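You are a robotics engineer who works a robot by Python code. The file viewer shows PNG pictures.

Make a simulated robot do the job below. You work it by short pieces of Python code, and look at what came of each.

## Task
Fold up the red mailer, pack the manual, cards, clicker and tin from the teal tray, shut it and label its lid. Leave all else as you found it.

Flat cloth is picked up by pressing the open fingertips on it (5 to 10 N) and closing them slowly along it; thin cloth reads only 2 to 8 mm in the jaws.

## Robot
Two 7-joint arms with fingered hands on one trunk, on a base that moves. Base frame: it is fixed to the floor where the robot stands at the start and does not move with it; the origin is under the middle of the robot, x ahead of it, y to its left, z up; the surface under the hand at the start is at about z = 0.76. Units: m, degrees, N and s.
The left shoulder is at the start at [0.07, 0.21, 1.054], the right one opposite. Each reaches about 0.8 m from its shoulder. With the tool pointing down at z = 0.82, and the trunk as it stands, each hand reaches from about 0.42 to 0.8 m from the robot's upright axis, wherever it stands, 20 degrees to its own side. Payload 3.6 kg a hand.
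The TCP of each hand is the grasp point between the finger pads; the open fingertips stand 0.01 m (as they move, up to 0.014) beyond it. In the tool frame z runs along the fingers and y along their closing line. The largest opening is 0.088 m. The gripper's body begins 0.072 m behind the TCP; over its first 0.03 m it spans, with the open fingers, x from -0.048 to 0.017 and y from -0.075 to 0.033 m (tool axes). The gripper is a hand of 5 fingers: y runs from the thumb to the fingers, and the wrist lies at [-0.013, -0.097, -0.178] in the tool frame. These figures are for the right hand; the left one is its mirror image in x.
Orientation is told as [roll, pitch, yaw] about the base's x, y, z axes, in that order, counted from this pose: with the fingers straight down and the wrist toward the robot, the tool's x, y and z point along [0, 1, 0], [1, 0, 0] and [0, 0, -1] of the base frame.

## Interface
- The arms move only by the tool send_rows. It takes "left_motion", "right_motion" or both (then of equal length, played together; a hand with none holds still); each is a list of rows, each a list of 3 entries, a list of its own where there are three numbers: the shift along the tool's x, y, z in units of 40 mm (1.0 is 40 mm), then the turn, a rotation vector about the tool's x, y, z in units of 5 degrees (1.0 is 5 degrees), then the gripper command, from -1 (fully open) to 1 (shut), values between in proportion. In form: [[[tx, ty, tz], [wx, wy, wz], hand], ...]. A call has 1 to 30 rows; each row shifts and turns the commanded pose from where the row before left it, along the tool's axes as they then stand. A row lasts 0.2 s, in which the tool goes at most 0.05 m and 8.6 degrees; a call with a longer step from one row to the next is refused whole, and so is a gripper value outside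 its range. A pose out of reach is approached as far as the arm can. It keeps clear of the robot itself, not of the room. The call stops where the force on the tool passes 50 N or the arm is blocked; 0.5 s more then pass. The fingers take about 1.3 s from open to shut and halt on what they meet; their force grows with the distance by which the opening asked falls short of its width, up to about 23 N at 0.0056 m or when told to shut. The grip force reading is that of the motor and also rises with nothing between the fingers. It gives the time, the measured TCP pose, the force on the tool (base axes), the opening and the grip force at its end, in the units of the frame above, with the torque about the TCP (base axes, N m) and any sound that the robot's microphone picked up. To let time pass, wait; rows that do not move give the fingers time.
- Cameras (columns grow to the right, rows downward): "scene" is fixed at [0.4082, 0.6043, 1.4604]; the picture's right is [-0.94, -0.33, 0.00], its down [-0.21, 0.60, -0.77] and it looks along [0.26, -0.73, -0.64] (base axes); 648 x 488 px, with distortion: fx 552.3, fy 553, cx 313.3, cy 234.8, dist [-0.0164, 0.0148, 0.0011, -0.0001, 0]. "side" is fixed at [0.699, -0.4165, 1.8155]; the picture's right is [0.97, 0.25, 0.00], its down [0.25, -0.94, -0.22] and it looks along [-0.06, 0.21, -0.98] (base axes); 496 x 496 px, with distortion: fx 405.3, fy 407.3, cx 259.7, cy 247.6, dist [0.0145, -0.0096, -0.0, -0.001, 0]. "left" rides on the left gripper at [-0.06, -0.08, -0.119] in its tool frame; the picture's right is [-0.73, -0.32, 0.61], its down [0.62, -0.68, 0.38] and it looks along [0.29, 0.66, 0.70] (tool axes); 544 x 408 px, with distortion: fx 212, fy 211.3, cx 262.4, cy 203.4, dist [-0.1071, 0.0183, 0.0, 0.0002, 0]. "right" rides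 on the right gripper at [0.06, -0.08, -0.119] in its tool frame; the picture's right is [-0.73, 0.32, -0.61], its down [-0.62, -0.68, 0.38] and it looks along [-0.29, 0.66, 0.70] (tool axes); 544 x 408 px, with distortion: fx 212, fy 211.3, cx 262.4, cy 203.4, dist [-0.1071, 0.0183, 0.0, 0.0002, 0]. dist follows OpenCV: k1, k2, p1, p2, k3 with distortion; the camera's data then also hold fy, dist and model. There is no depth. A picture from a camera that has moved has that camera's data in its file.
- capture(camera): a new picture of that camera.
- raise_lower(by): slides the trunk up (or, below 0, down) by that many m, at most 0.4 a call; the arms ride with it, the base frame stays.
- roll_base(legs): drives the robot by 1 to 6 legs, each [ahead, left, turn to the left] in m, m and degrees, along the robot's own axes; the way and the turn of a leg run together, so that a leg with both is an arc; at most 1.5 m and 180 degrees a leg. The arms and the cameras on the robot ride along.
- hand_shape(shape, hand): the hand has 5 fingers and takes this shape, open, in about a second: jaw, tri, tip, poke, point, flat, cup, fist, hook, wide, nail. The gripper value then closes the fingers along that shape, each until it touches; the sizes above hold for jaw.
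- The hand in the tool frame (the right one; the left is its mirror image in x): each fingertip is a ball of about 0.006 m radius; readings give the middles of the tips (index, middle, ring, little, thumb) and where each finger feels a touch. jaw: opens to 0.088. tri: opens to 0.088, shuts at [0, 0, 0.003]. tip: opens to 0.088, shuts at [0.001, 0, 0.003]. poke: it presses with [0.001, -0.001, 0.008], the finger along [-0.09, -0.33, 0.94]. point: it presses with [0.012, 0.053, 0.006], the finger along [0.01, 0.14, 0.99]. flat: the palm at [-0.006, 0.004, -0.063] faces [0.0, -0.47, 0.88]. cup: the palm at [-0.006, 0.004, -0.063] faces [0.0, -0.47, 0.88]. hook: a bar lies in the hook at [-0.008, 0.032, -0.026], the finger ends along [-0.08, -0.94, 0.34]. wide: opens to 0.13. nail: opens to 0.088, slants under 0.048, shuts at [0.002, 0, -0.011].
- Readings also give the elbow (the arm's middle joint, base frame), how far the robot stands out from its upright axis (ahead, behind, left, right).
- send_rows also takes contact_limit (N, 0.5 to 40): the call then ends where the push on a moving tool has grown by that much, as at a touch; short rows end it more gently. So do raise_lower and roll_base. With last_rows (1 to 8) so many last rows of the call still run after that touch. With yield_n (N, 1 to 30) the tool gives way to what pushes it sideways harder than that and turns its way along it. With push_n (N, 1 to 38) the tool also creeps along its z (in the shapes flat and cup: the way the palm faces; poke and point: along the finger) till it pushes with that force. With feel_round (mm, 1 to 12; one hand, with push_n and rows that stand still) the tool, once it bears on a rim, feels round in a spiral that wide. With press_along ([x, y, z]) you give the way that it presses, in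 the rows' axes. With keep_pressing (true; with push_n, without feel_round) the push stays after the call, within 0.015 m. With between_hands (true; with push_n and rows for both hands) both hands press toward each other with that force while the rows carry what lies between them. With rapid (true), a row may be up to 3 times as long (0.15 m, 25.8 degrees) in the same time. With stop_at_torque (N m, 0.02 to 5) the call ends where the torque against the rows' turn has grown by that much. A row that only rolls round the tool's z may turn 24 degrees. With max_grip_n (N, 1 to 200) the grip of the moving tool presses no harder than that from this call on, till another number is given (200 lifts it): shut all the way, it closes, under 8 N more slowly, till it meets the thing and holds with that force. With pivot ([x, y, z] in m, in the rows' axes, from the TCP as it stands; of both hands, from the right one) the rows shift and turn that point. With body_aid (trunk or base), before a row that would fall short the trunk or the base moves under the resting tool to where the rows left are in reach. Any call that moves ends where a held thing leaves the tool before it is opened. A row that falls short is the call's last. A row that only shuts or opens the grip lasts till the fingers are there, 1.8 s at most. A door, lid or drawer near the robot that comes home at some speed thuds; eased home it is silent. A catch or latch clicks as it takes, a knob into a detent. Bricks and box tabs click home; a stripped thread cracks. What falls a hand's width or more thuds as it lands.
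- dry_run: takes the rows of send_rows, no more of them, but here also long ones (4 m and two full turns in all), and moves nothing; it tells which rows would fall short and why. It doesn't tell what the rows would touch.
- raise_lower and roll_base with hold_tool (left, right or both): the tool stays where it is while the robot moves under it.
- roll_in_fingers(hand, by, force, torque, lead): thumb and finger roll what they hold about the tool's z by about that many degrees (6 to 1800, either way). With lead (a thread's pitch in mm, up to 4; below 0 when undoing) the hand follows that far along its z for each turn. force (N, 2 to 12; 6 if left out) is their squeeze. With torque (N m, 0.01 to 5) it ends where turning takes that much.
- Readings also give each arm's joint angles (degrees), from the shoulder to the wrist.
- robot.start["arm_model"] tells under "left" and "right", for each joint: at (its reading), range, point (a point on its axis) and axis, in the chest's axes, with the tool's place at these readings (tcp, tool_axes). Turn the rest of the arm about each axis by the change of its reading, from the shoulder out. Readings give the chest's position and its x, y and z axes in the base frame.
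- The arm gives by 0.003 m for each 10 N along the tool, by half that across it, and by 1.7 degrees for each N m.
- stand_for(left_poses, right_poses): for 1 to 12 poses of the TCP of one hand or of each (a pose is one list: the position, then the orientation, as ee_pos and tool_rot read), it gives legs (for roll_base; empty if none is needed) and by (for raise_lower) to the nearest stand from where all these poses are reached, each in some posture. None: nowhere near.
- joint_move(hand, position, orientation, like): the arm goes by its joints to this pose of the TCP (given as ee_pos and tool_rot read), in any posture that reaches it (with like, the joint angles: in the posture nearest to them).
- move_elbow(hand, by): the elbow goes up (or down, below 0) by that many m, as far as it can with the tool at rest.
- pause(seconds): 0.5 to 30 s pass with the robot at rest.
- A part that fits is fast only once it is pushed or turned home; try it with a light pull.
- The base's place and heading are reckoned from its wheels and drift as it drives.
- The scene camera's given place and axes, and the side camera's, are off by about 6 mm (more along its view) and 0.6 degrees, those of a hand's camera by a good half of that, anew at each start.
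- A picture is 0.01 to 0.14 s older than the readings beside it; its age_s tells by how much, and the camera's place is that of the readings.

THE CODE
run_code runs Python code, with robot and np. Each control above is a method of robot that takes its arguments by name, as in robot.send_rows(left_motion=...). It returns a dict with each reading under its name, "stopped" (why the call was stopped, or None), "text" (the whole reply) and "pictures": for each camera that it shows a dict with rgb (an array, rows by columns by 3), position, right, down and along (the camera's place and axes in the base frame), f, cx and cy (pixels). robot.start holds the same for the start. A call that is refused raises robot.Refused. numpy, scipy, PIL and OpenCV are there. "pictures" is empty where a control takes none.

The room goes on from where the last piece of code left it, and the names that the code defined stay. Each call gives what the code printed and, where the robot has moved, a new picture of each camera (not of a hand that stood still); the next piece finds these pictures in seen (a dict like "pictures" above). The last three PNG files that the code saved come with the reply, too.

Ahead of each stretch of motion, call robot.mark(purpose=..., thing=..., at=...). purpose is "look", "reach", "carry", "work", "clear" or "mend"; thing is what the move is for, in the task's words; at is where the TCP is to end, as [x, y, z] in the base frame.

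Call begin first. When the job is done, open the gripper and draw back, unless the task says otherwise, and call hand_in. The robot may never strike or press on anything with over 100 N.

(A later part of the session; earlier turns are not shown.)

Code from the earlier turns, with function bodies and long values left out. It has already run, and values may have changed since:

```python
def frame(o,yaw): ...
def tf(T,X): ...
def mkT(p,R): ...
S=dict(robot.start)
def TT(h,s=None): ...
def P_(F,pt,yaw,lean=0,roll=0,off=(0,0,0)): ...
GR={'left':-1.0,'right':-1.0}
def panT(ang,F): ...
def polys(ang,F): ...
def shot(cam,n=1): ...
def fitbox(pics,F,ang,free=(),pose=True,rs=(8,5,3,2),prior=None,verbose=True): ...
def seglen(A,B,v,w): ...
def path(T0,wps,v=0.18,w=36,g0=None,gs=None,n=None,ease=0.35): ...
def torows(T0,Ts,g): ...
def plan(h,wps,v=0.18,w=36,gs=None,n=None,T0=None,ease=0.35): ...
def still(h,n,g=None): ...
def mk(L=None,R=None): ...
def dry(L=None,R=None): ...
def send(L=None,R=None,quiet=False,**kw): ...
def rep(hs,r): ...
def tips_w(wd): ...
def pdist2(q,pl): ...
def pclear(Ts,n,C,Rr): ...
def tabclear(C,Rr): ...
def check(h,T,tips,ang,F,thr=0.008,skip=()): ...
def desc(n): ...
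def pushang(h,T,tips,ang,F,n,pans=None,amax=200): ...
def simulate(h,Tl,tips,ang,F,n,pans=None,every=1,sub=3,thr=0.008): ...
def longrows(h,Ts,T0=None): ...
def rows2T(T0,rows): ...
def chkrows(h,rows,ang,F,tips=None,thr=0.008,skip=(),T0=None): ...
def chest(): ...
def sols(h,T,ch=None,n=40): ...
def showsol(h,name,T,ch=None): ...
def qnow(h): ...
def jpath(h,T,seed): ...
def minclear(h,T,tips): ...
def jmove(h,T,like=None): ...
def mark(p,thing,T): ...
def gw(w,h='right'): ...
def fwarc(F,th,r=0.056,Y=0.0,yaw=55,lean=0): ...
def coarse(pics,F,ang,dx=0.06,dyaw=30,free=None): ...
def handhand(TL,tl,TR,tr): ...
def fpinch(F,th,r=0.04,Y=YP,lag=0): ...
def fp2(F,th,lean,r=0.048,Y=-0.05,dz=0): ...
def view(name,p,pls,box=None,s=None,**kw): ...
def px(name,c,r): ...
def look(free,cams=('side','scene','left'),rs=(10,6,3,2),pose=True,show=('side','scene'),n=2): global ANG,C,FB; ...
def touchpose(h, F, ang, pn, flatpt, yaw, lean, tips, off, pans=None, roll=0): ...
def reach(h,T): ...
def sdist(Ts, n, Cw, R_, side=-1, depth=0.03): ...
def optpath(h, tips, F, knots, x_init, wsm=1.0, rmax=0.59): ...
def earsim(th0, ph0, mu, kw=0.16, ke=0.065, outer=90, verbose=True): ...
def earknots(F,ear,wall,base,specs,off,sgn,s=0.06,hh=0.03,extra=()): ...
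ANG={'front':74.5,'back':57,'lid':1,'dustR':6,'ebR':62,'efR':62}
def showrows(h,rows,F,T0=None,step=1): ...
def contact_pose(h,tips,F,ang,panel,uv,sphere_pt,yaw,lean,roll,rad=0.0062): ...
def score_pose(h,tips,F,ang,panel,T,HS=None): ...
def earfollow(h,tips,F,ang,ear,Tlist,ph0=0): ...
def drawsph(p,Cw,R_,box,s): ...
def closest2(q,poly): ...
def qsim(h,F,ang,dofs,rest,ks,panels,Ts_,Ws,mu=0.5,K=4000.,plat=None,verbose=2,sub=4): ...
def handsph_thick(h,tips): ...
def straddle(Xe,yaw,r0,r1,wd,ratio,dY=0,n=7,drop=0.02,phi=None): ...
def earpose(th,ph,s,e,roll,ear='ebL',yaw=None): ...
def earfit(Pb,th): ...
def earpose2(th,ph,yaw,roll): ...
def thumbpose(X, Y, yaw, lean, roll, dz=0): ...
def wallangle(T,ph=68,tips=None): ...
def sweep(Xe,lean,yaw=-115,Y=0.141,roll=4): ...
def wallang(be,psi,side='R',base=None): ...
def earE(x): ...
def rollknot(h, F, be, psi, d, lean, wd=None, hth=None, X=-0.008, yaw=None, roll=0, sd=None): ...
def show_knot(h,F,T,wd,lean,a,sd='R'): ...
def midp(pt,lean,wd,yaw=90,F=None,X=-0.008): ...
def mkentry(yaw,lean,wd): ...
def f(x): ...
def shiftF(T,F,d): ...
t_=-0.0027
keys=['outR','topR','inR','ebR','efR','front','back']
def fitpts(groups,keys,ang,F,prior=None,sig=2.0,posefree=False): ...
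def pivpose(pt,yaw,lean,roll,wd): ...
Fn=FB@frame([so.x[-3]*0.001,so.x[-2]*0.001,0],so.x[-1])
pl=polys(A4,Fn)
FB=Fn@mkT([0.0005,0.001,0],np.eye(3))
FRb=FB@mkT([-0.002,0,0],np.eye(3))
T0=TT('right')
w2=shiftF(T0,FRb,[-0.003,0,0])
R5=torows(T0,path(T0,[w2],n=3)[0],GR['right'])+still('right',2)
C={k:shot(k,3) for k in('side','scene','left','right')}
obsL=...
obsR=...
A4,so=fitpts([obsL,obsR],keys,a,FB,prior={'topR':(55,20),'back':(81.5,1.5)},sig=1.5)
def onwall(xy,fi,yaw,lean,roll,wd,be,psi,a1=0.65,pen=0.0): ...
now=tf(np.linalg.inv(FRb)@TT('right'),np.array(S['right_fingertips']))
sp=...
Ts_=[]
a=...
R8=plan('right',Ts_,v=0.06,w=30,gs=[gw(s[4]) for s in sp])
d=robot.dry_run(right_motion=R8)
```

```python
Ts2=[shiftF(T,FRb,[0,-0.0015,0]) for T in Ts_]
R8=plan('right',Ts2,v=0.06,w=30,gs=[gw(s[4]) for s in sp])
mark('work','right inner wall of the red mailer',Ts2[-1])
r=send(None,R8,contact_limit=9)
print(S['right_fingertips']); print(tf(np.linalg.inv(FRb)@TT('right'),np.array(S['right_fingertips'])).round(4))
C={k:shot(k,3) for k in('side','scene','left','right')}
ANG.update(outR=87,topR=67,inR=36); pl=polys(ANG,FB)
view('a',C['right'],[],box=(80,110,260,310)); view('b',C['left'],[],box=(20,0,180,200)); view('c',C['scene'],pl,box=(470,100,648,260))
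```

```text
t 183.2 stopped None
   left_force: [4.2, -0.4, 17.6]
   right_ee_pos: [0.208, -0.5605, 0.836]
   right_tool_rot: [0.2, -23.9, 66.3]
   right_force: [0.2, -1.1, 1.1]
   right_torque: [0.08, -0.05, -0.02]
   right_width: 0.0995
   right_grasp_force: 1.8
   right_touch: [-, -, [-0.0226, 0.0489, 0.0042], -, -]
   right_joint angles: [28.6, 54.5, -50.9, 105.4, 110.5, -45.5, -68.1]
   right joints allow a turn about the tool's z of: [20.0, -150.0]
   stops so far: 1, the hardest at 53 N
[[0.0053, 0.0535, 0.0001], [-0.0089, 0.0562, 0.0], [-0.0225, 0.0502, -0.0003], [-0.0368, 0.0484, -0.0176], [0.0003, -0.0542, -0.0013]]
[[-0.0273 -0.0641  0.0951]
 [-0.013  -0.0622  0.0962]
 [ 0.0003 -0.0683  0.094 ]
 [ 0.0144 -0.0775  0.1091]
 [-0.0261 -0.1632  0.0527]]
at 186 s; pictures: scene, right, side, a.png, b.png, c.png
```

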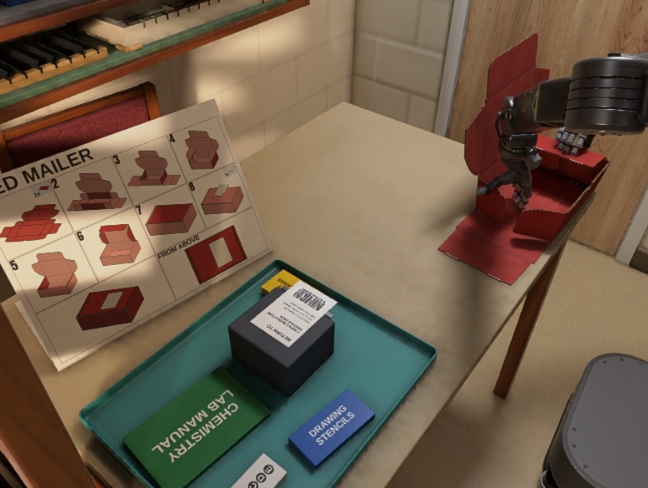

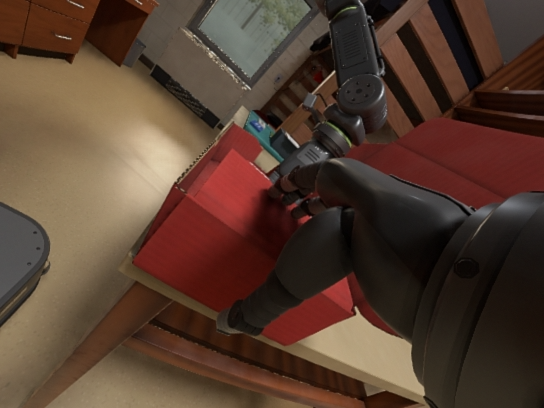

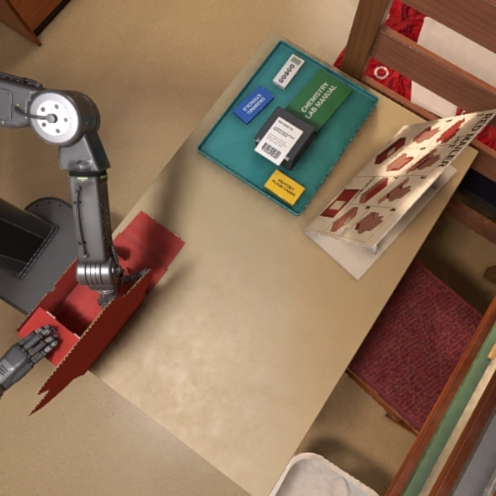

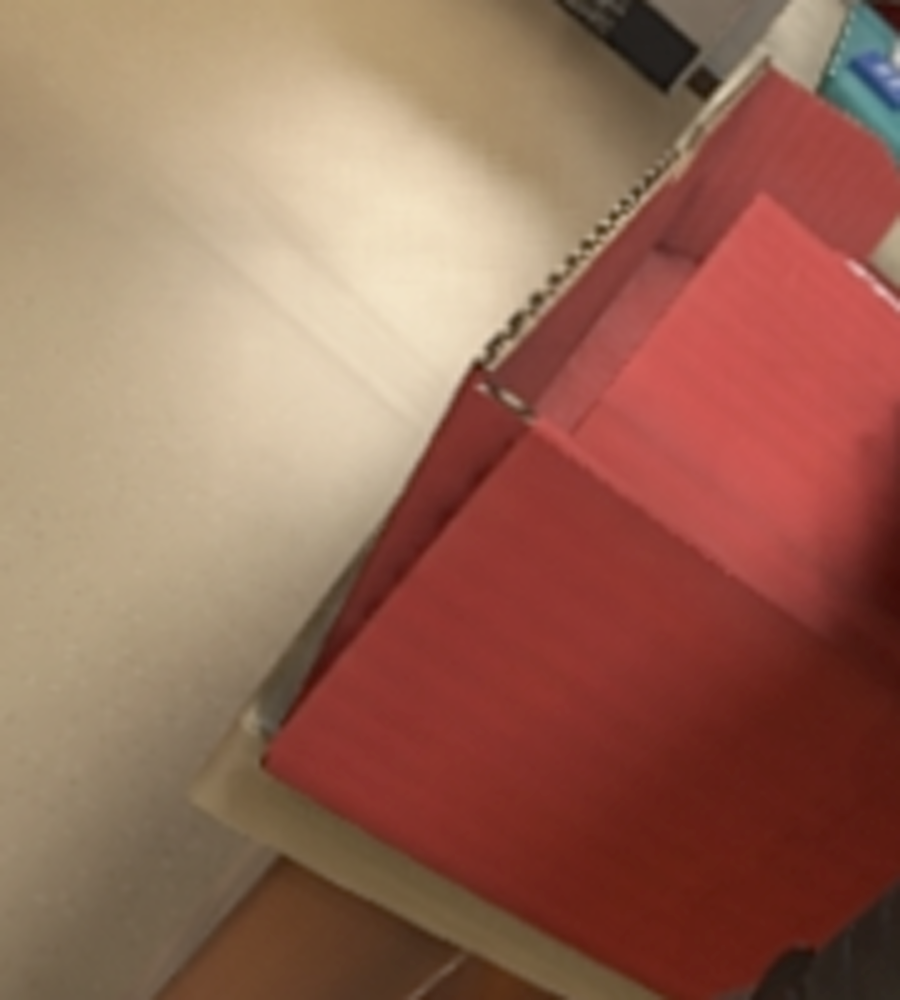

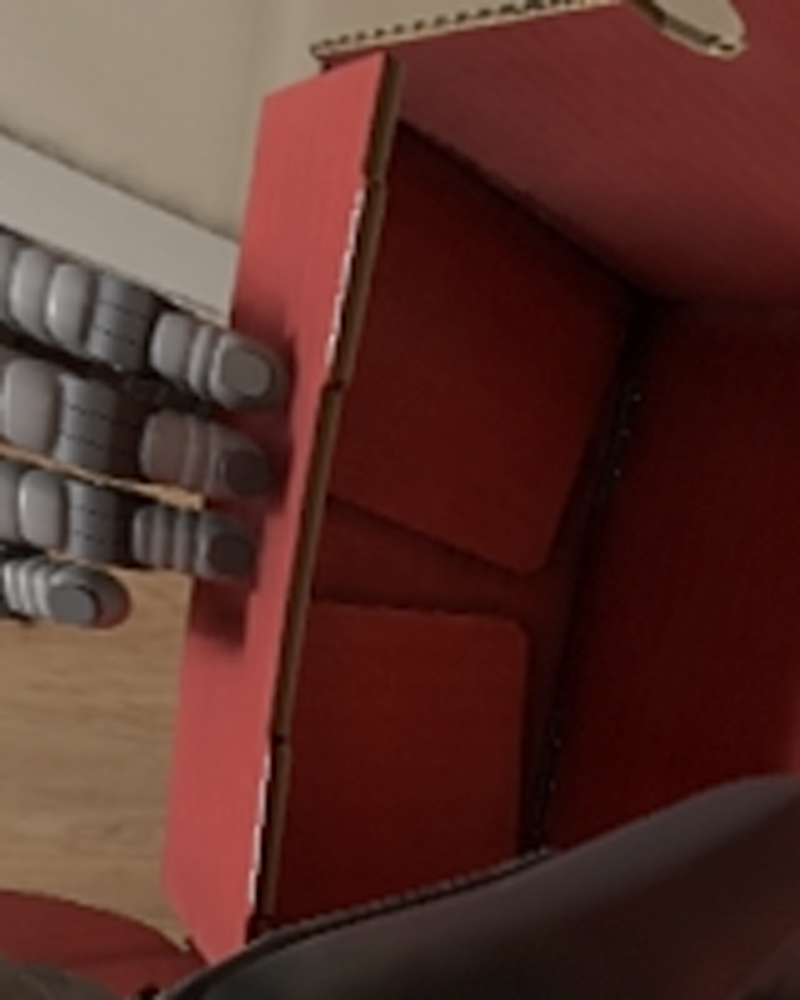

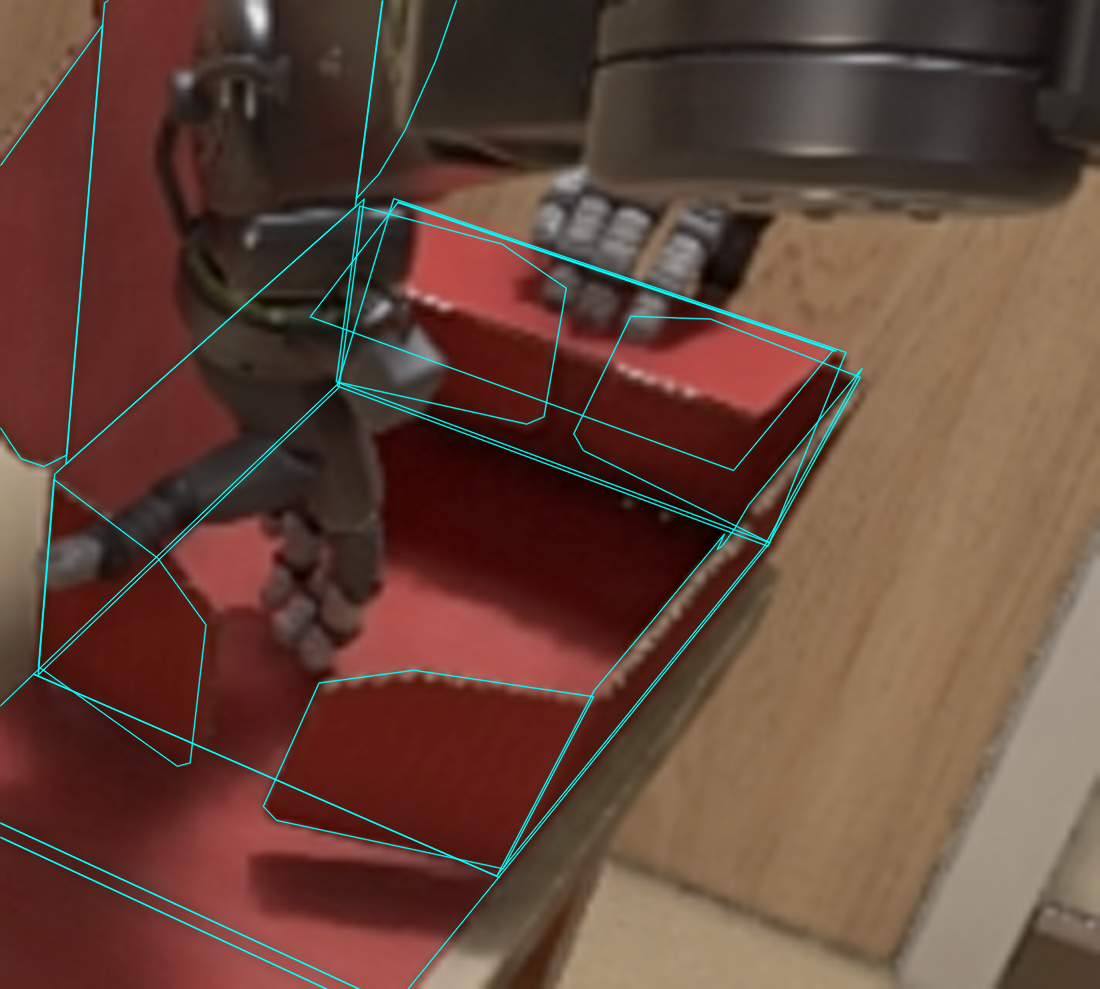

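```python
spec2=[(86,100,0.054,None,None,0.056),(85,118,0.053,None,None,0.053),(85,138,0.052,None,None,0.046),(87,156,0.051,None,None,0.038)]
KN2=[rollknot('right',FRb,*s,X=-0.02) for s in spec2]
for k in KN2: show_knot('right',FRb,*k)
GR['right']=gw(0.0995)
now=tf(np.linalg.inv(FRb)@TT('right'),np.array(S['right_fingertips']))
w0=P_(FRb,[-0.0115,-0.0635,0.0905],89,26,0,tips_w(0.082)[1])
R9=plan('right',[w0]+[k[0] for k in KN2],v=0.024,w=18,gs=[gw(0.082)]+[gw(k[1]+0.002) for k in KN2]); print(len(R9))
showrows('right',R9,FRb,step=2)
d=robot.dry_run(right_motion=R9); print(d['text'].split('\n')[0])
mark('work','right inner wall of the red mailer',KN2[-1][0])
r=send(None,R9,contact_limit=10,max_grip_n=8)
print(S['right_fingertips']); print(tf(np.linalg.inv(FRb)@TT('right'),np.array(S['right_fingertips'])).round(4))
C={k:shot(k,3) for k in('side','scene','left','right')}
ANG.update(outR=87,topR=85,inR=71); pl=polys(ANG,FB)
view('a',C['right'],[],box=(80,110,360,380)); view('b',C['left'],[],box=(20,0,200,200)); view('c',C['scene'],pl,box=(470,100,648,260))
```

```text
b 86 psi 100 [-0.02  -0.102  0.072] lean 26 wd 0.060 reach 0.422 {'inR': ('middle', np.float64(0.0)), 'topR': ('thumb', np.float64(5.8)), 'outR': ('thumb', np.float64(0.3))} {'efR': ('thumb', 4)}
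b 85 psi 118 [-0.02  -0.104  0.062] lean 16 wd 0.053 reach 0.413 {'inR': ('thumb', np.float64(-6.7)), 'topR': ('thumb', np.float64(3.5)), 'outR': ('thumb', np.float64(0.4))} {'efR': ('thumb', 5)}
b 85 psi 138 [-0.02  -0.107  0.05 ] lean 8 wd 0.042 reach 0.410 {'inR': ('thumb', np.float64(-37.0)), 'topR': ('thumb', np.float64(2.6)), 'outR': ('thumb', np.float64(0.5))} {'efR': ('thumb', 5)}
b 87 psi 156 [-0.02  -0.111  0.04 ] lean 3 wd 0.030 reach 0.410 {'inR': ('thumb', np.float64(-37.5)), 'topR': ('thumbP', np.float64(4.1)), 'outR': ('thumb', np.float64(0.7))} {'efR': ('thumb', 3)}
12
0 tcp [-0.023 -0.112  0.073] mid [-0.013 -0.063  0.095] th [-0.025 -0.162  0.053] [  0. -24.  88.] 0.096 reach 0.412
2 tcp [-0.02  -0.103  0.072] mid [-0.011 -0.065  0.087] th [-0.021 -0.14   0.053] [ -0. -26.  90.] 0.07 reach 0.421
4 tcp [-0.02  -0.103  0.067] mid [-0.011 -0.069  0.076] th [-0.02  -0.135  0.053] [  0. -20.  90.] 0.058 reach 0.416
6 tcp [-0.02  -0.105  0.058] mid [-0.011 -0.073  0.063] th [-0.02  -0.136  0.049] [  0. -14.  90.] 0.051 reach 0.411
8 tcp [-0.02  -0.108  0.049] mid [-0.011 -0.08   0.05 ] th [-0.02  -0.135  0.043] [ 0. -8. 90.] 0.043 reach 0.410
10 tcp [-0.02  -0.111  0.041] mid [-0.011 -0.088  0.039] th [-0.02  -0.134  0.037] [ 0. -3. 90.] 0.033 reach 0.410
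11 tcp [-0.02  -0.111  0.04 ] mid [-0.011 -0.089  0.038] th [-0.02  -0.134  0.037] [ 0. -3. 90.] 0.032 reach 0.410
every row is in reach
t 191.0 stopped None
   left_force: [4.4, -0.4, 17.7]
   right_ee_pos: [0.2122, -0.5588, 0.8023]
   right_tool_rot: [-0.2, -3.0, 68.7]
   right_force: [1.5, 2.5, 2.5]
   right_torque: [0.07, -0.01, 0.0]
   right_width: 0.038
   right_grasp_force: 5.0
   right_touch: [[0.0059, 0.0239, 0.0062], [-0.009, 0.0244, 0.006], -, -, [0.0011, -0.0159, 0.0025]]
   right_joint angles: [41.6, 49.6, -64.3, 105.9, 84.6, -53.5, -44.5]
   right joints allow a turn about the tool's z of: [80.0, -160.0]
   stops so far: 1, the hardest at 53 N
[[0.0046, 0.027, 0.0039], [-0.0082, 0.0278, 0.0027], [-0.0225, 0.0265, 0.0001], [-0.0354, 0.0239, -0.0101], [0.0012, -0.0207, 0.0029]]
[[-0.0253 -0.0829  0.0373]
 [-0.0125 -0.0822  0.0386]
 [ 0.0018 -0.0835  0.0412]
 [ 0.0147 -0.0866  0.0513]
 [-0.0217 -0.1306  0.0358]]
at 191 s; pictures: scene, right, side, a.png, b.png, c.png
```

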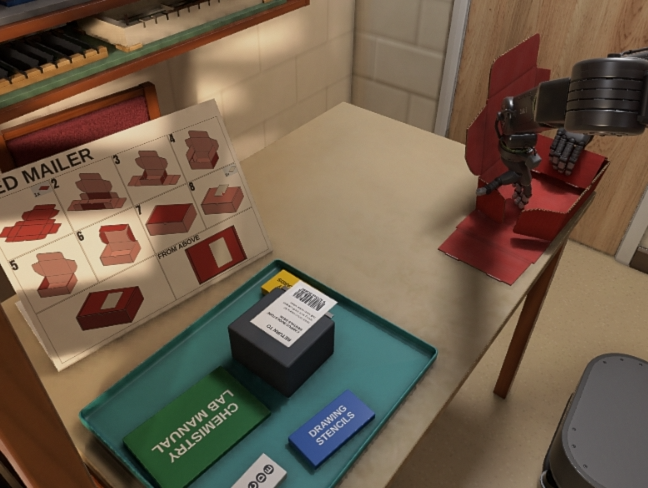

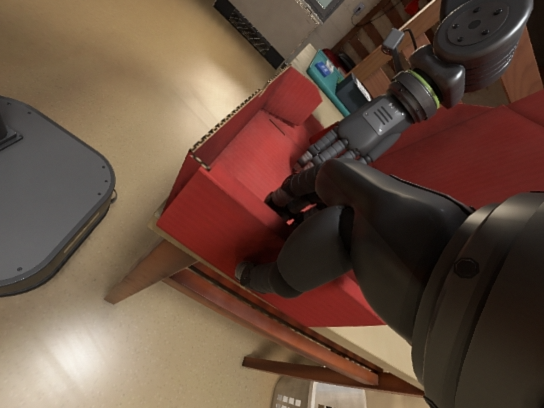

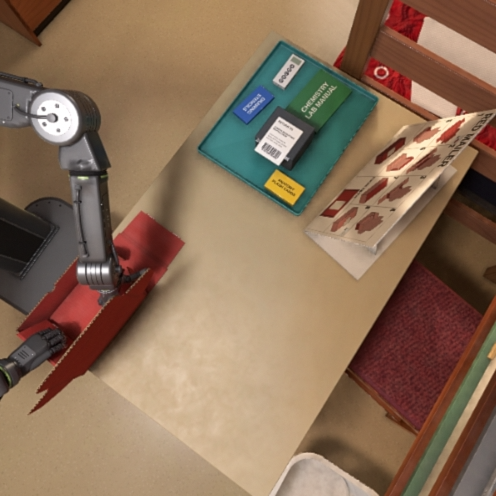

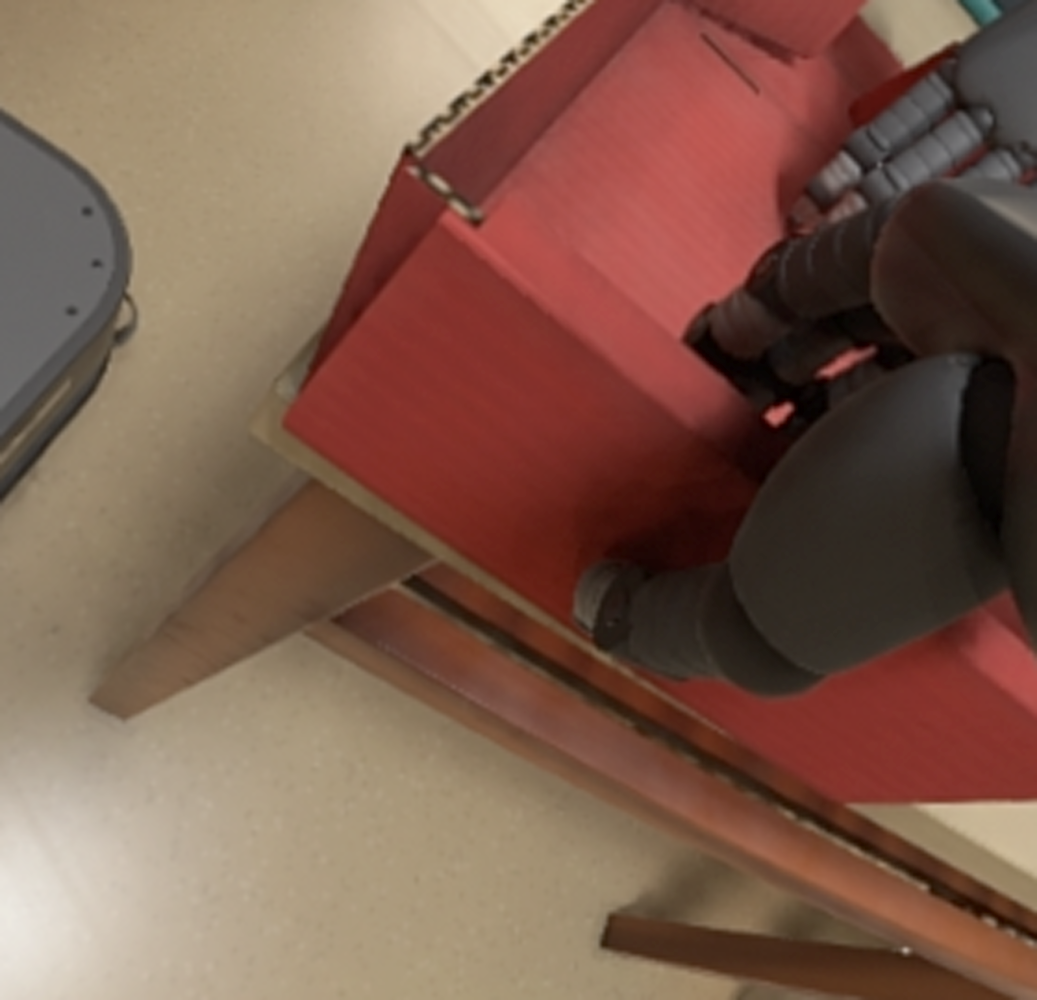

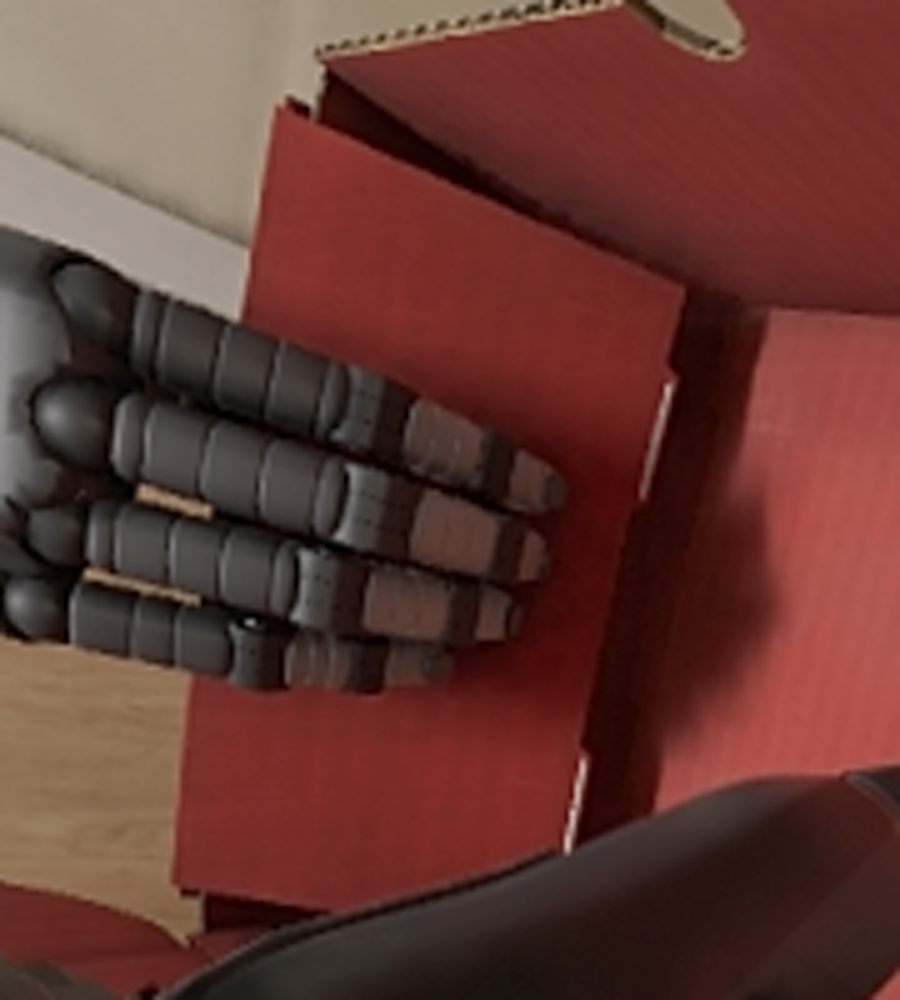

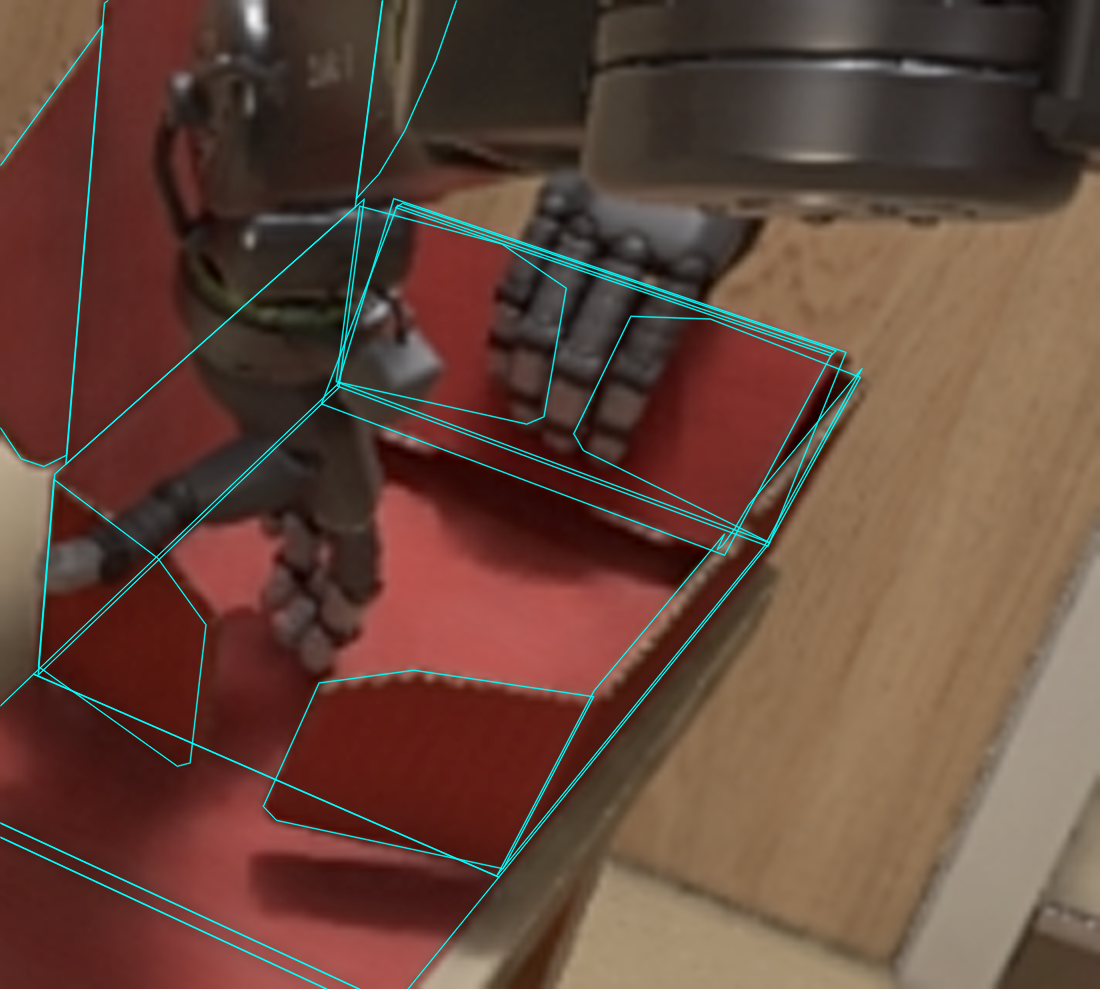

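```python
w1=P_(FRb,[-0.02,-0.1155,0.034],90,2); w2=P_(FRb,[-0.02,-0.1195,0.031],90,1)
GR['right']=gw(0.034)
R10=plan('right',[w1,w2],v=0.014,gs=[gw(0.02),gw(0.006)])+still('right',1,1.0)+still('right',2,1.0); print(len(R10))
mark('work','right inner wall of the red mailer',w2)
r=send(None,R10,max_grip_n=200)
print(S['right_fingertips']); print(tf(np.linalg.inv(FRb)@TT('right'),np.array(S['right_fingertips'])).round(4))
C={k:shot(k,3) for k in('side','scene','left','right')}
ANG.update(outR=90,topR=90,inR=90); pl=polys(ANG,FB)
view('a',C['right'],[],box=(80,110,360,380)); view('b',C['left'],[],box=(20,0,200,200)); view('c',C['scene'],pl,box=(470,100,648,260))
```

```text
10
t 197.9 stopped None
   left_force: [2.6, -2.6, 16.1]
   right_ee_pos: [0.2102, -0.5657, 0.7966]
   right_tool_rot: [0.0, -1.2, 68.6]
   right_force: [0.3, 7.3, 9.0]
   right_mean force: [0.67, 6.32, 8.67]
   right_torque: [0.22, -0.08, 0.09]
   right_width: 0.0389
   right_grasp_force: 5.3
   right_touch: [[0.0061, 0.0253, 0.0045], [-0.0085, 0.025, 0.0048], [-0.023, 0.0224, 0.0016], -, -]
   right_joint angles: [41.7, 49.8, -64.6, 105.1, 84.0, -54.3, -44.4]
   right joints allow a turn about the tool's z of: [80.0, -160.0]
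   stops so far: 1, the hardest at 53 N
[[0.0058, 0.0272, 0.0035], [-0.0087, 0.0288, 0.0028], [-0.0225, 0.0265, 0.0001], [-0.0354, 0.0239, -0.0101], [0.0008, -0.0203, 0.0011]]
[[-0.0258 -0.09    0.0312]
 [-0.0113 -0.0884  0.0319]
 [ 0.0025 -0.0907  0.0346]
 [ 0.0154 -0.0935  0.0447]
 [-0.0207 -0.1375  0.0326]]
at 200 s; pictures: scene, right, side, a.png, b.png, c.png
```

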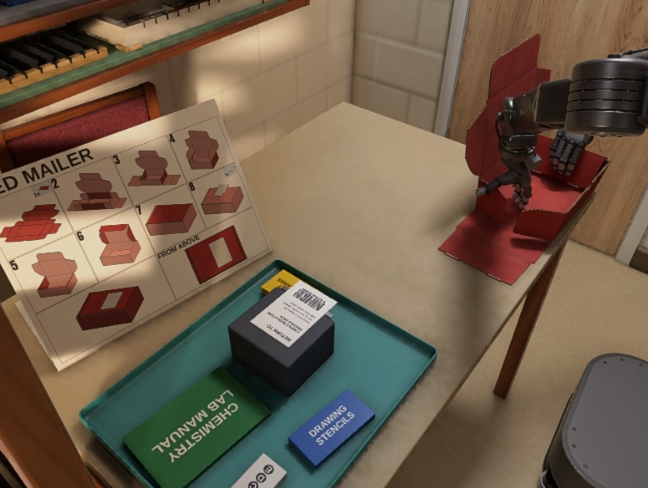

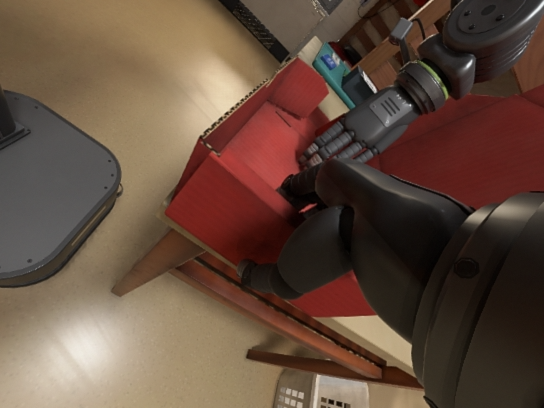

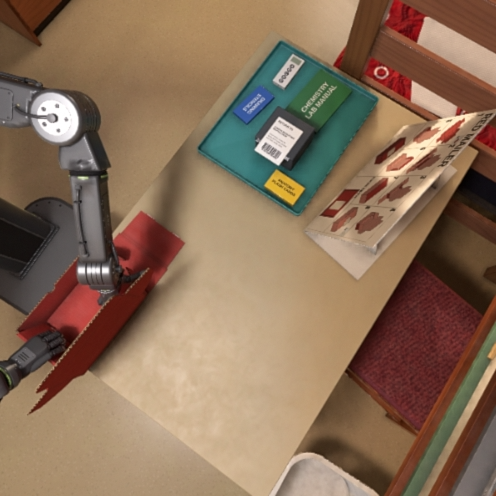

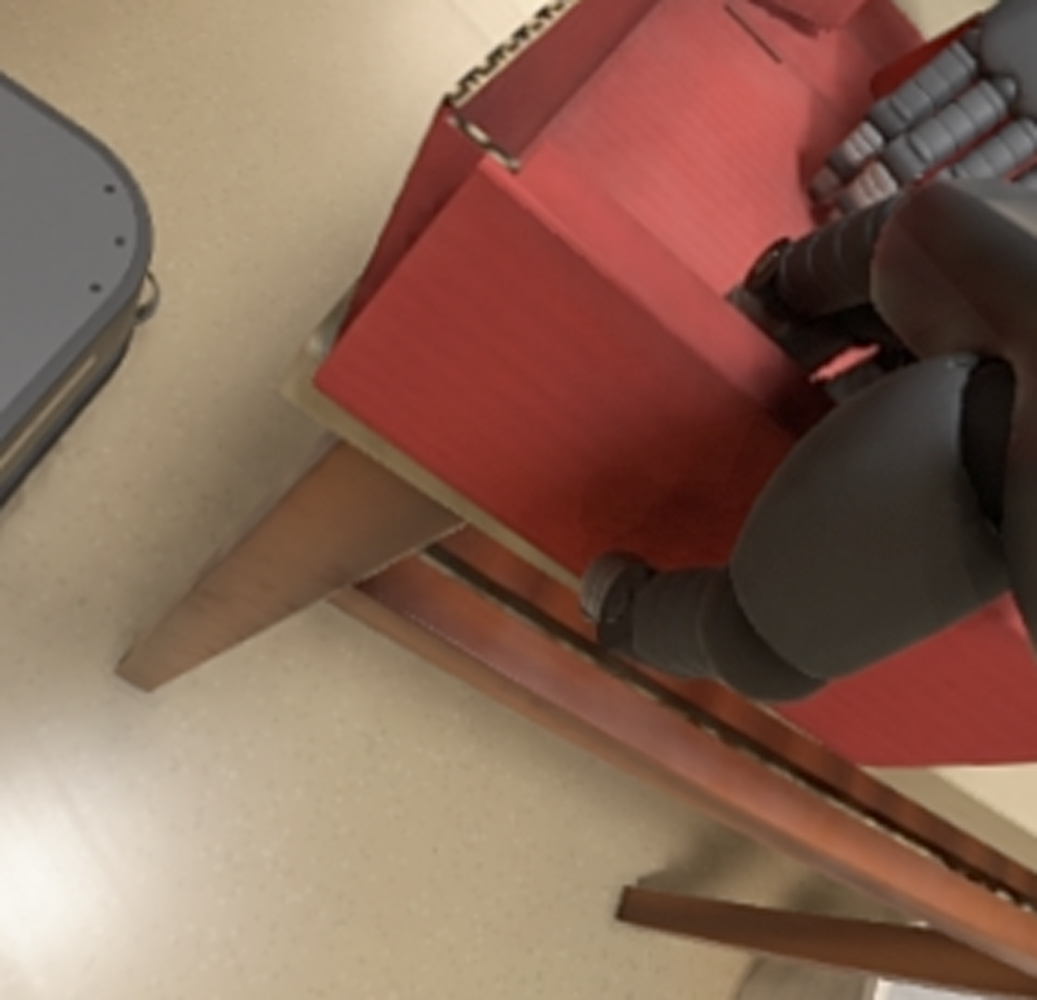

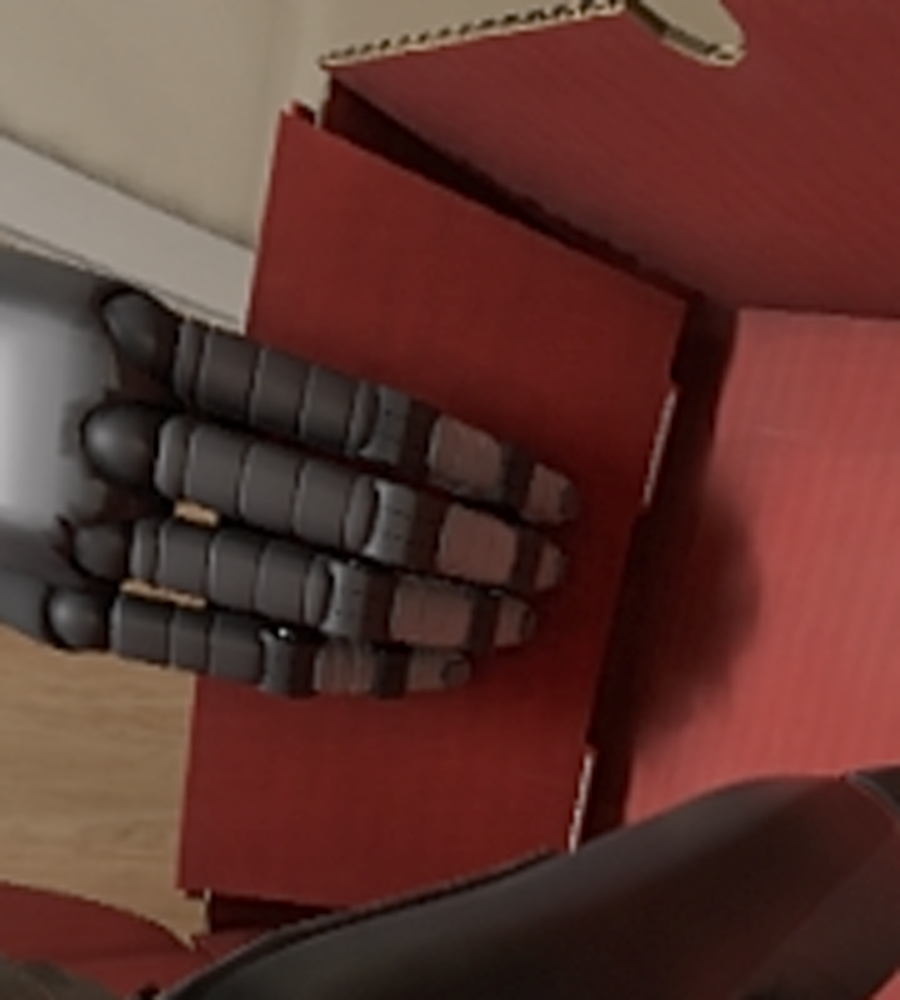

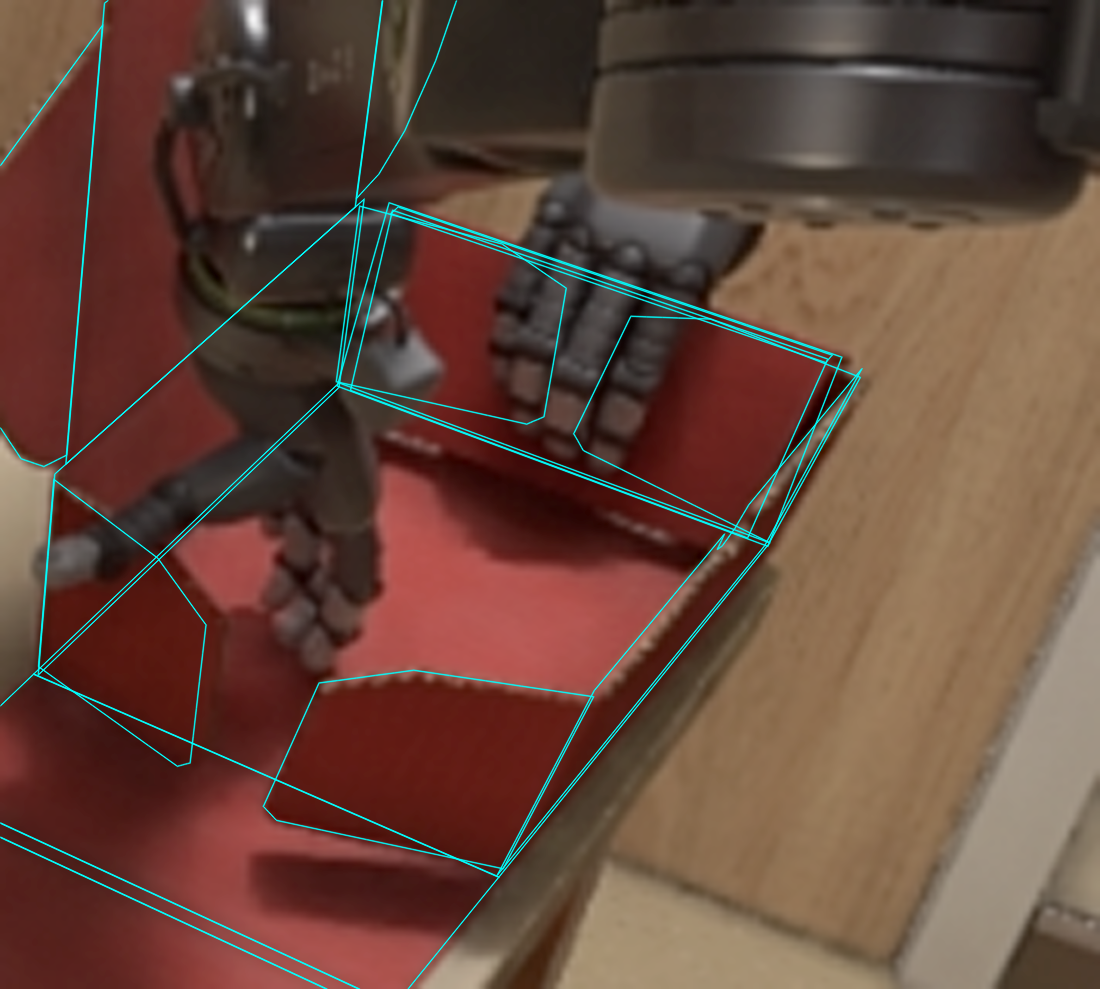

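```python
T0=TT('right'); w1=shiftF(T0,FRb,[0,0.002,0.004])
R11=torows(T0,path(T0,[w1],n=2)[0],gw(0.045))+still('right',1,1.0)+still('right',2,1.0)
mark('work','right inner wall of the red mailer',w1)
r=send(None,R11,max_grip_n=200)
print(S['right_fingertips']); print(tf(np.linalg.inv(FRb)@TT('right'),np.array(S['right_fingertips'])).round(4))
C={k:shot(k,3) for k in('side','scene','left','right')}
view('a',C['right'],[],box=(80,110,360,380)); view('b',C['left'],[],box=(20,0,200,200)); view('c',C['scene'],pl,box=(470,100,648,260))
```

```text
t 203.7 stopped None
   left_force: [3.6, -1.3, 16.2]
   right_ee_pos: [0.2099, -0.5691, 0.7952]
   right_tool_rot: [0.1, -0.6, 68.3]
   right_force: [-2.1, -3.3, -0.4]
   right_mean force: [-1.5, -1.56, 0.77]
   right_torque: [-0.03, 0.02, -0.02]
   right_width: 0.0263
   right_grasp_force: 23.2
   right_touch: [[0.0062, 0.021, 0.0036], [-0.0096, 0.0207, 0.004], [-0.0233, 0.0198, 0.0007], -, [0.001, -0.0041, 0.001]]
   right_joint angles: [41.8, 49.9, -64.8, 105.3, 83.3, -54.7, -43.7]
   right joints allow a turn about the tool's z of: [80.0, -160.0]
   stops so far: 1, the hardest at 53 N
[[0.0064, 0.024, 0.0033], [-0.0091, 0.0244, 0.0026], [-0.0232, 0.0238, 0.0001], [-0.0363, 0.0256, -0.0096], [0.001, -0.008, 0.0007]]
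[[-0.0253 -0.0965  0.0297]
 [-0.0098 -0.0961  0.0303]
 [ 0.0043 -0.0968  0.0328]
 [ 0.0174 -0.0951  0.0425]
 [-0.02   -0.1285  0.0319]]
at 204 s; pictures: scene, right, side, a.png, b.png, c.png
```

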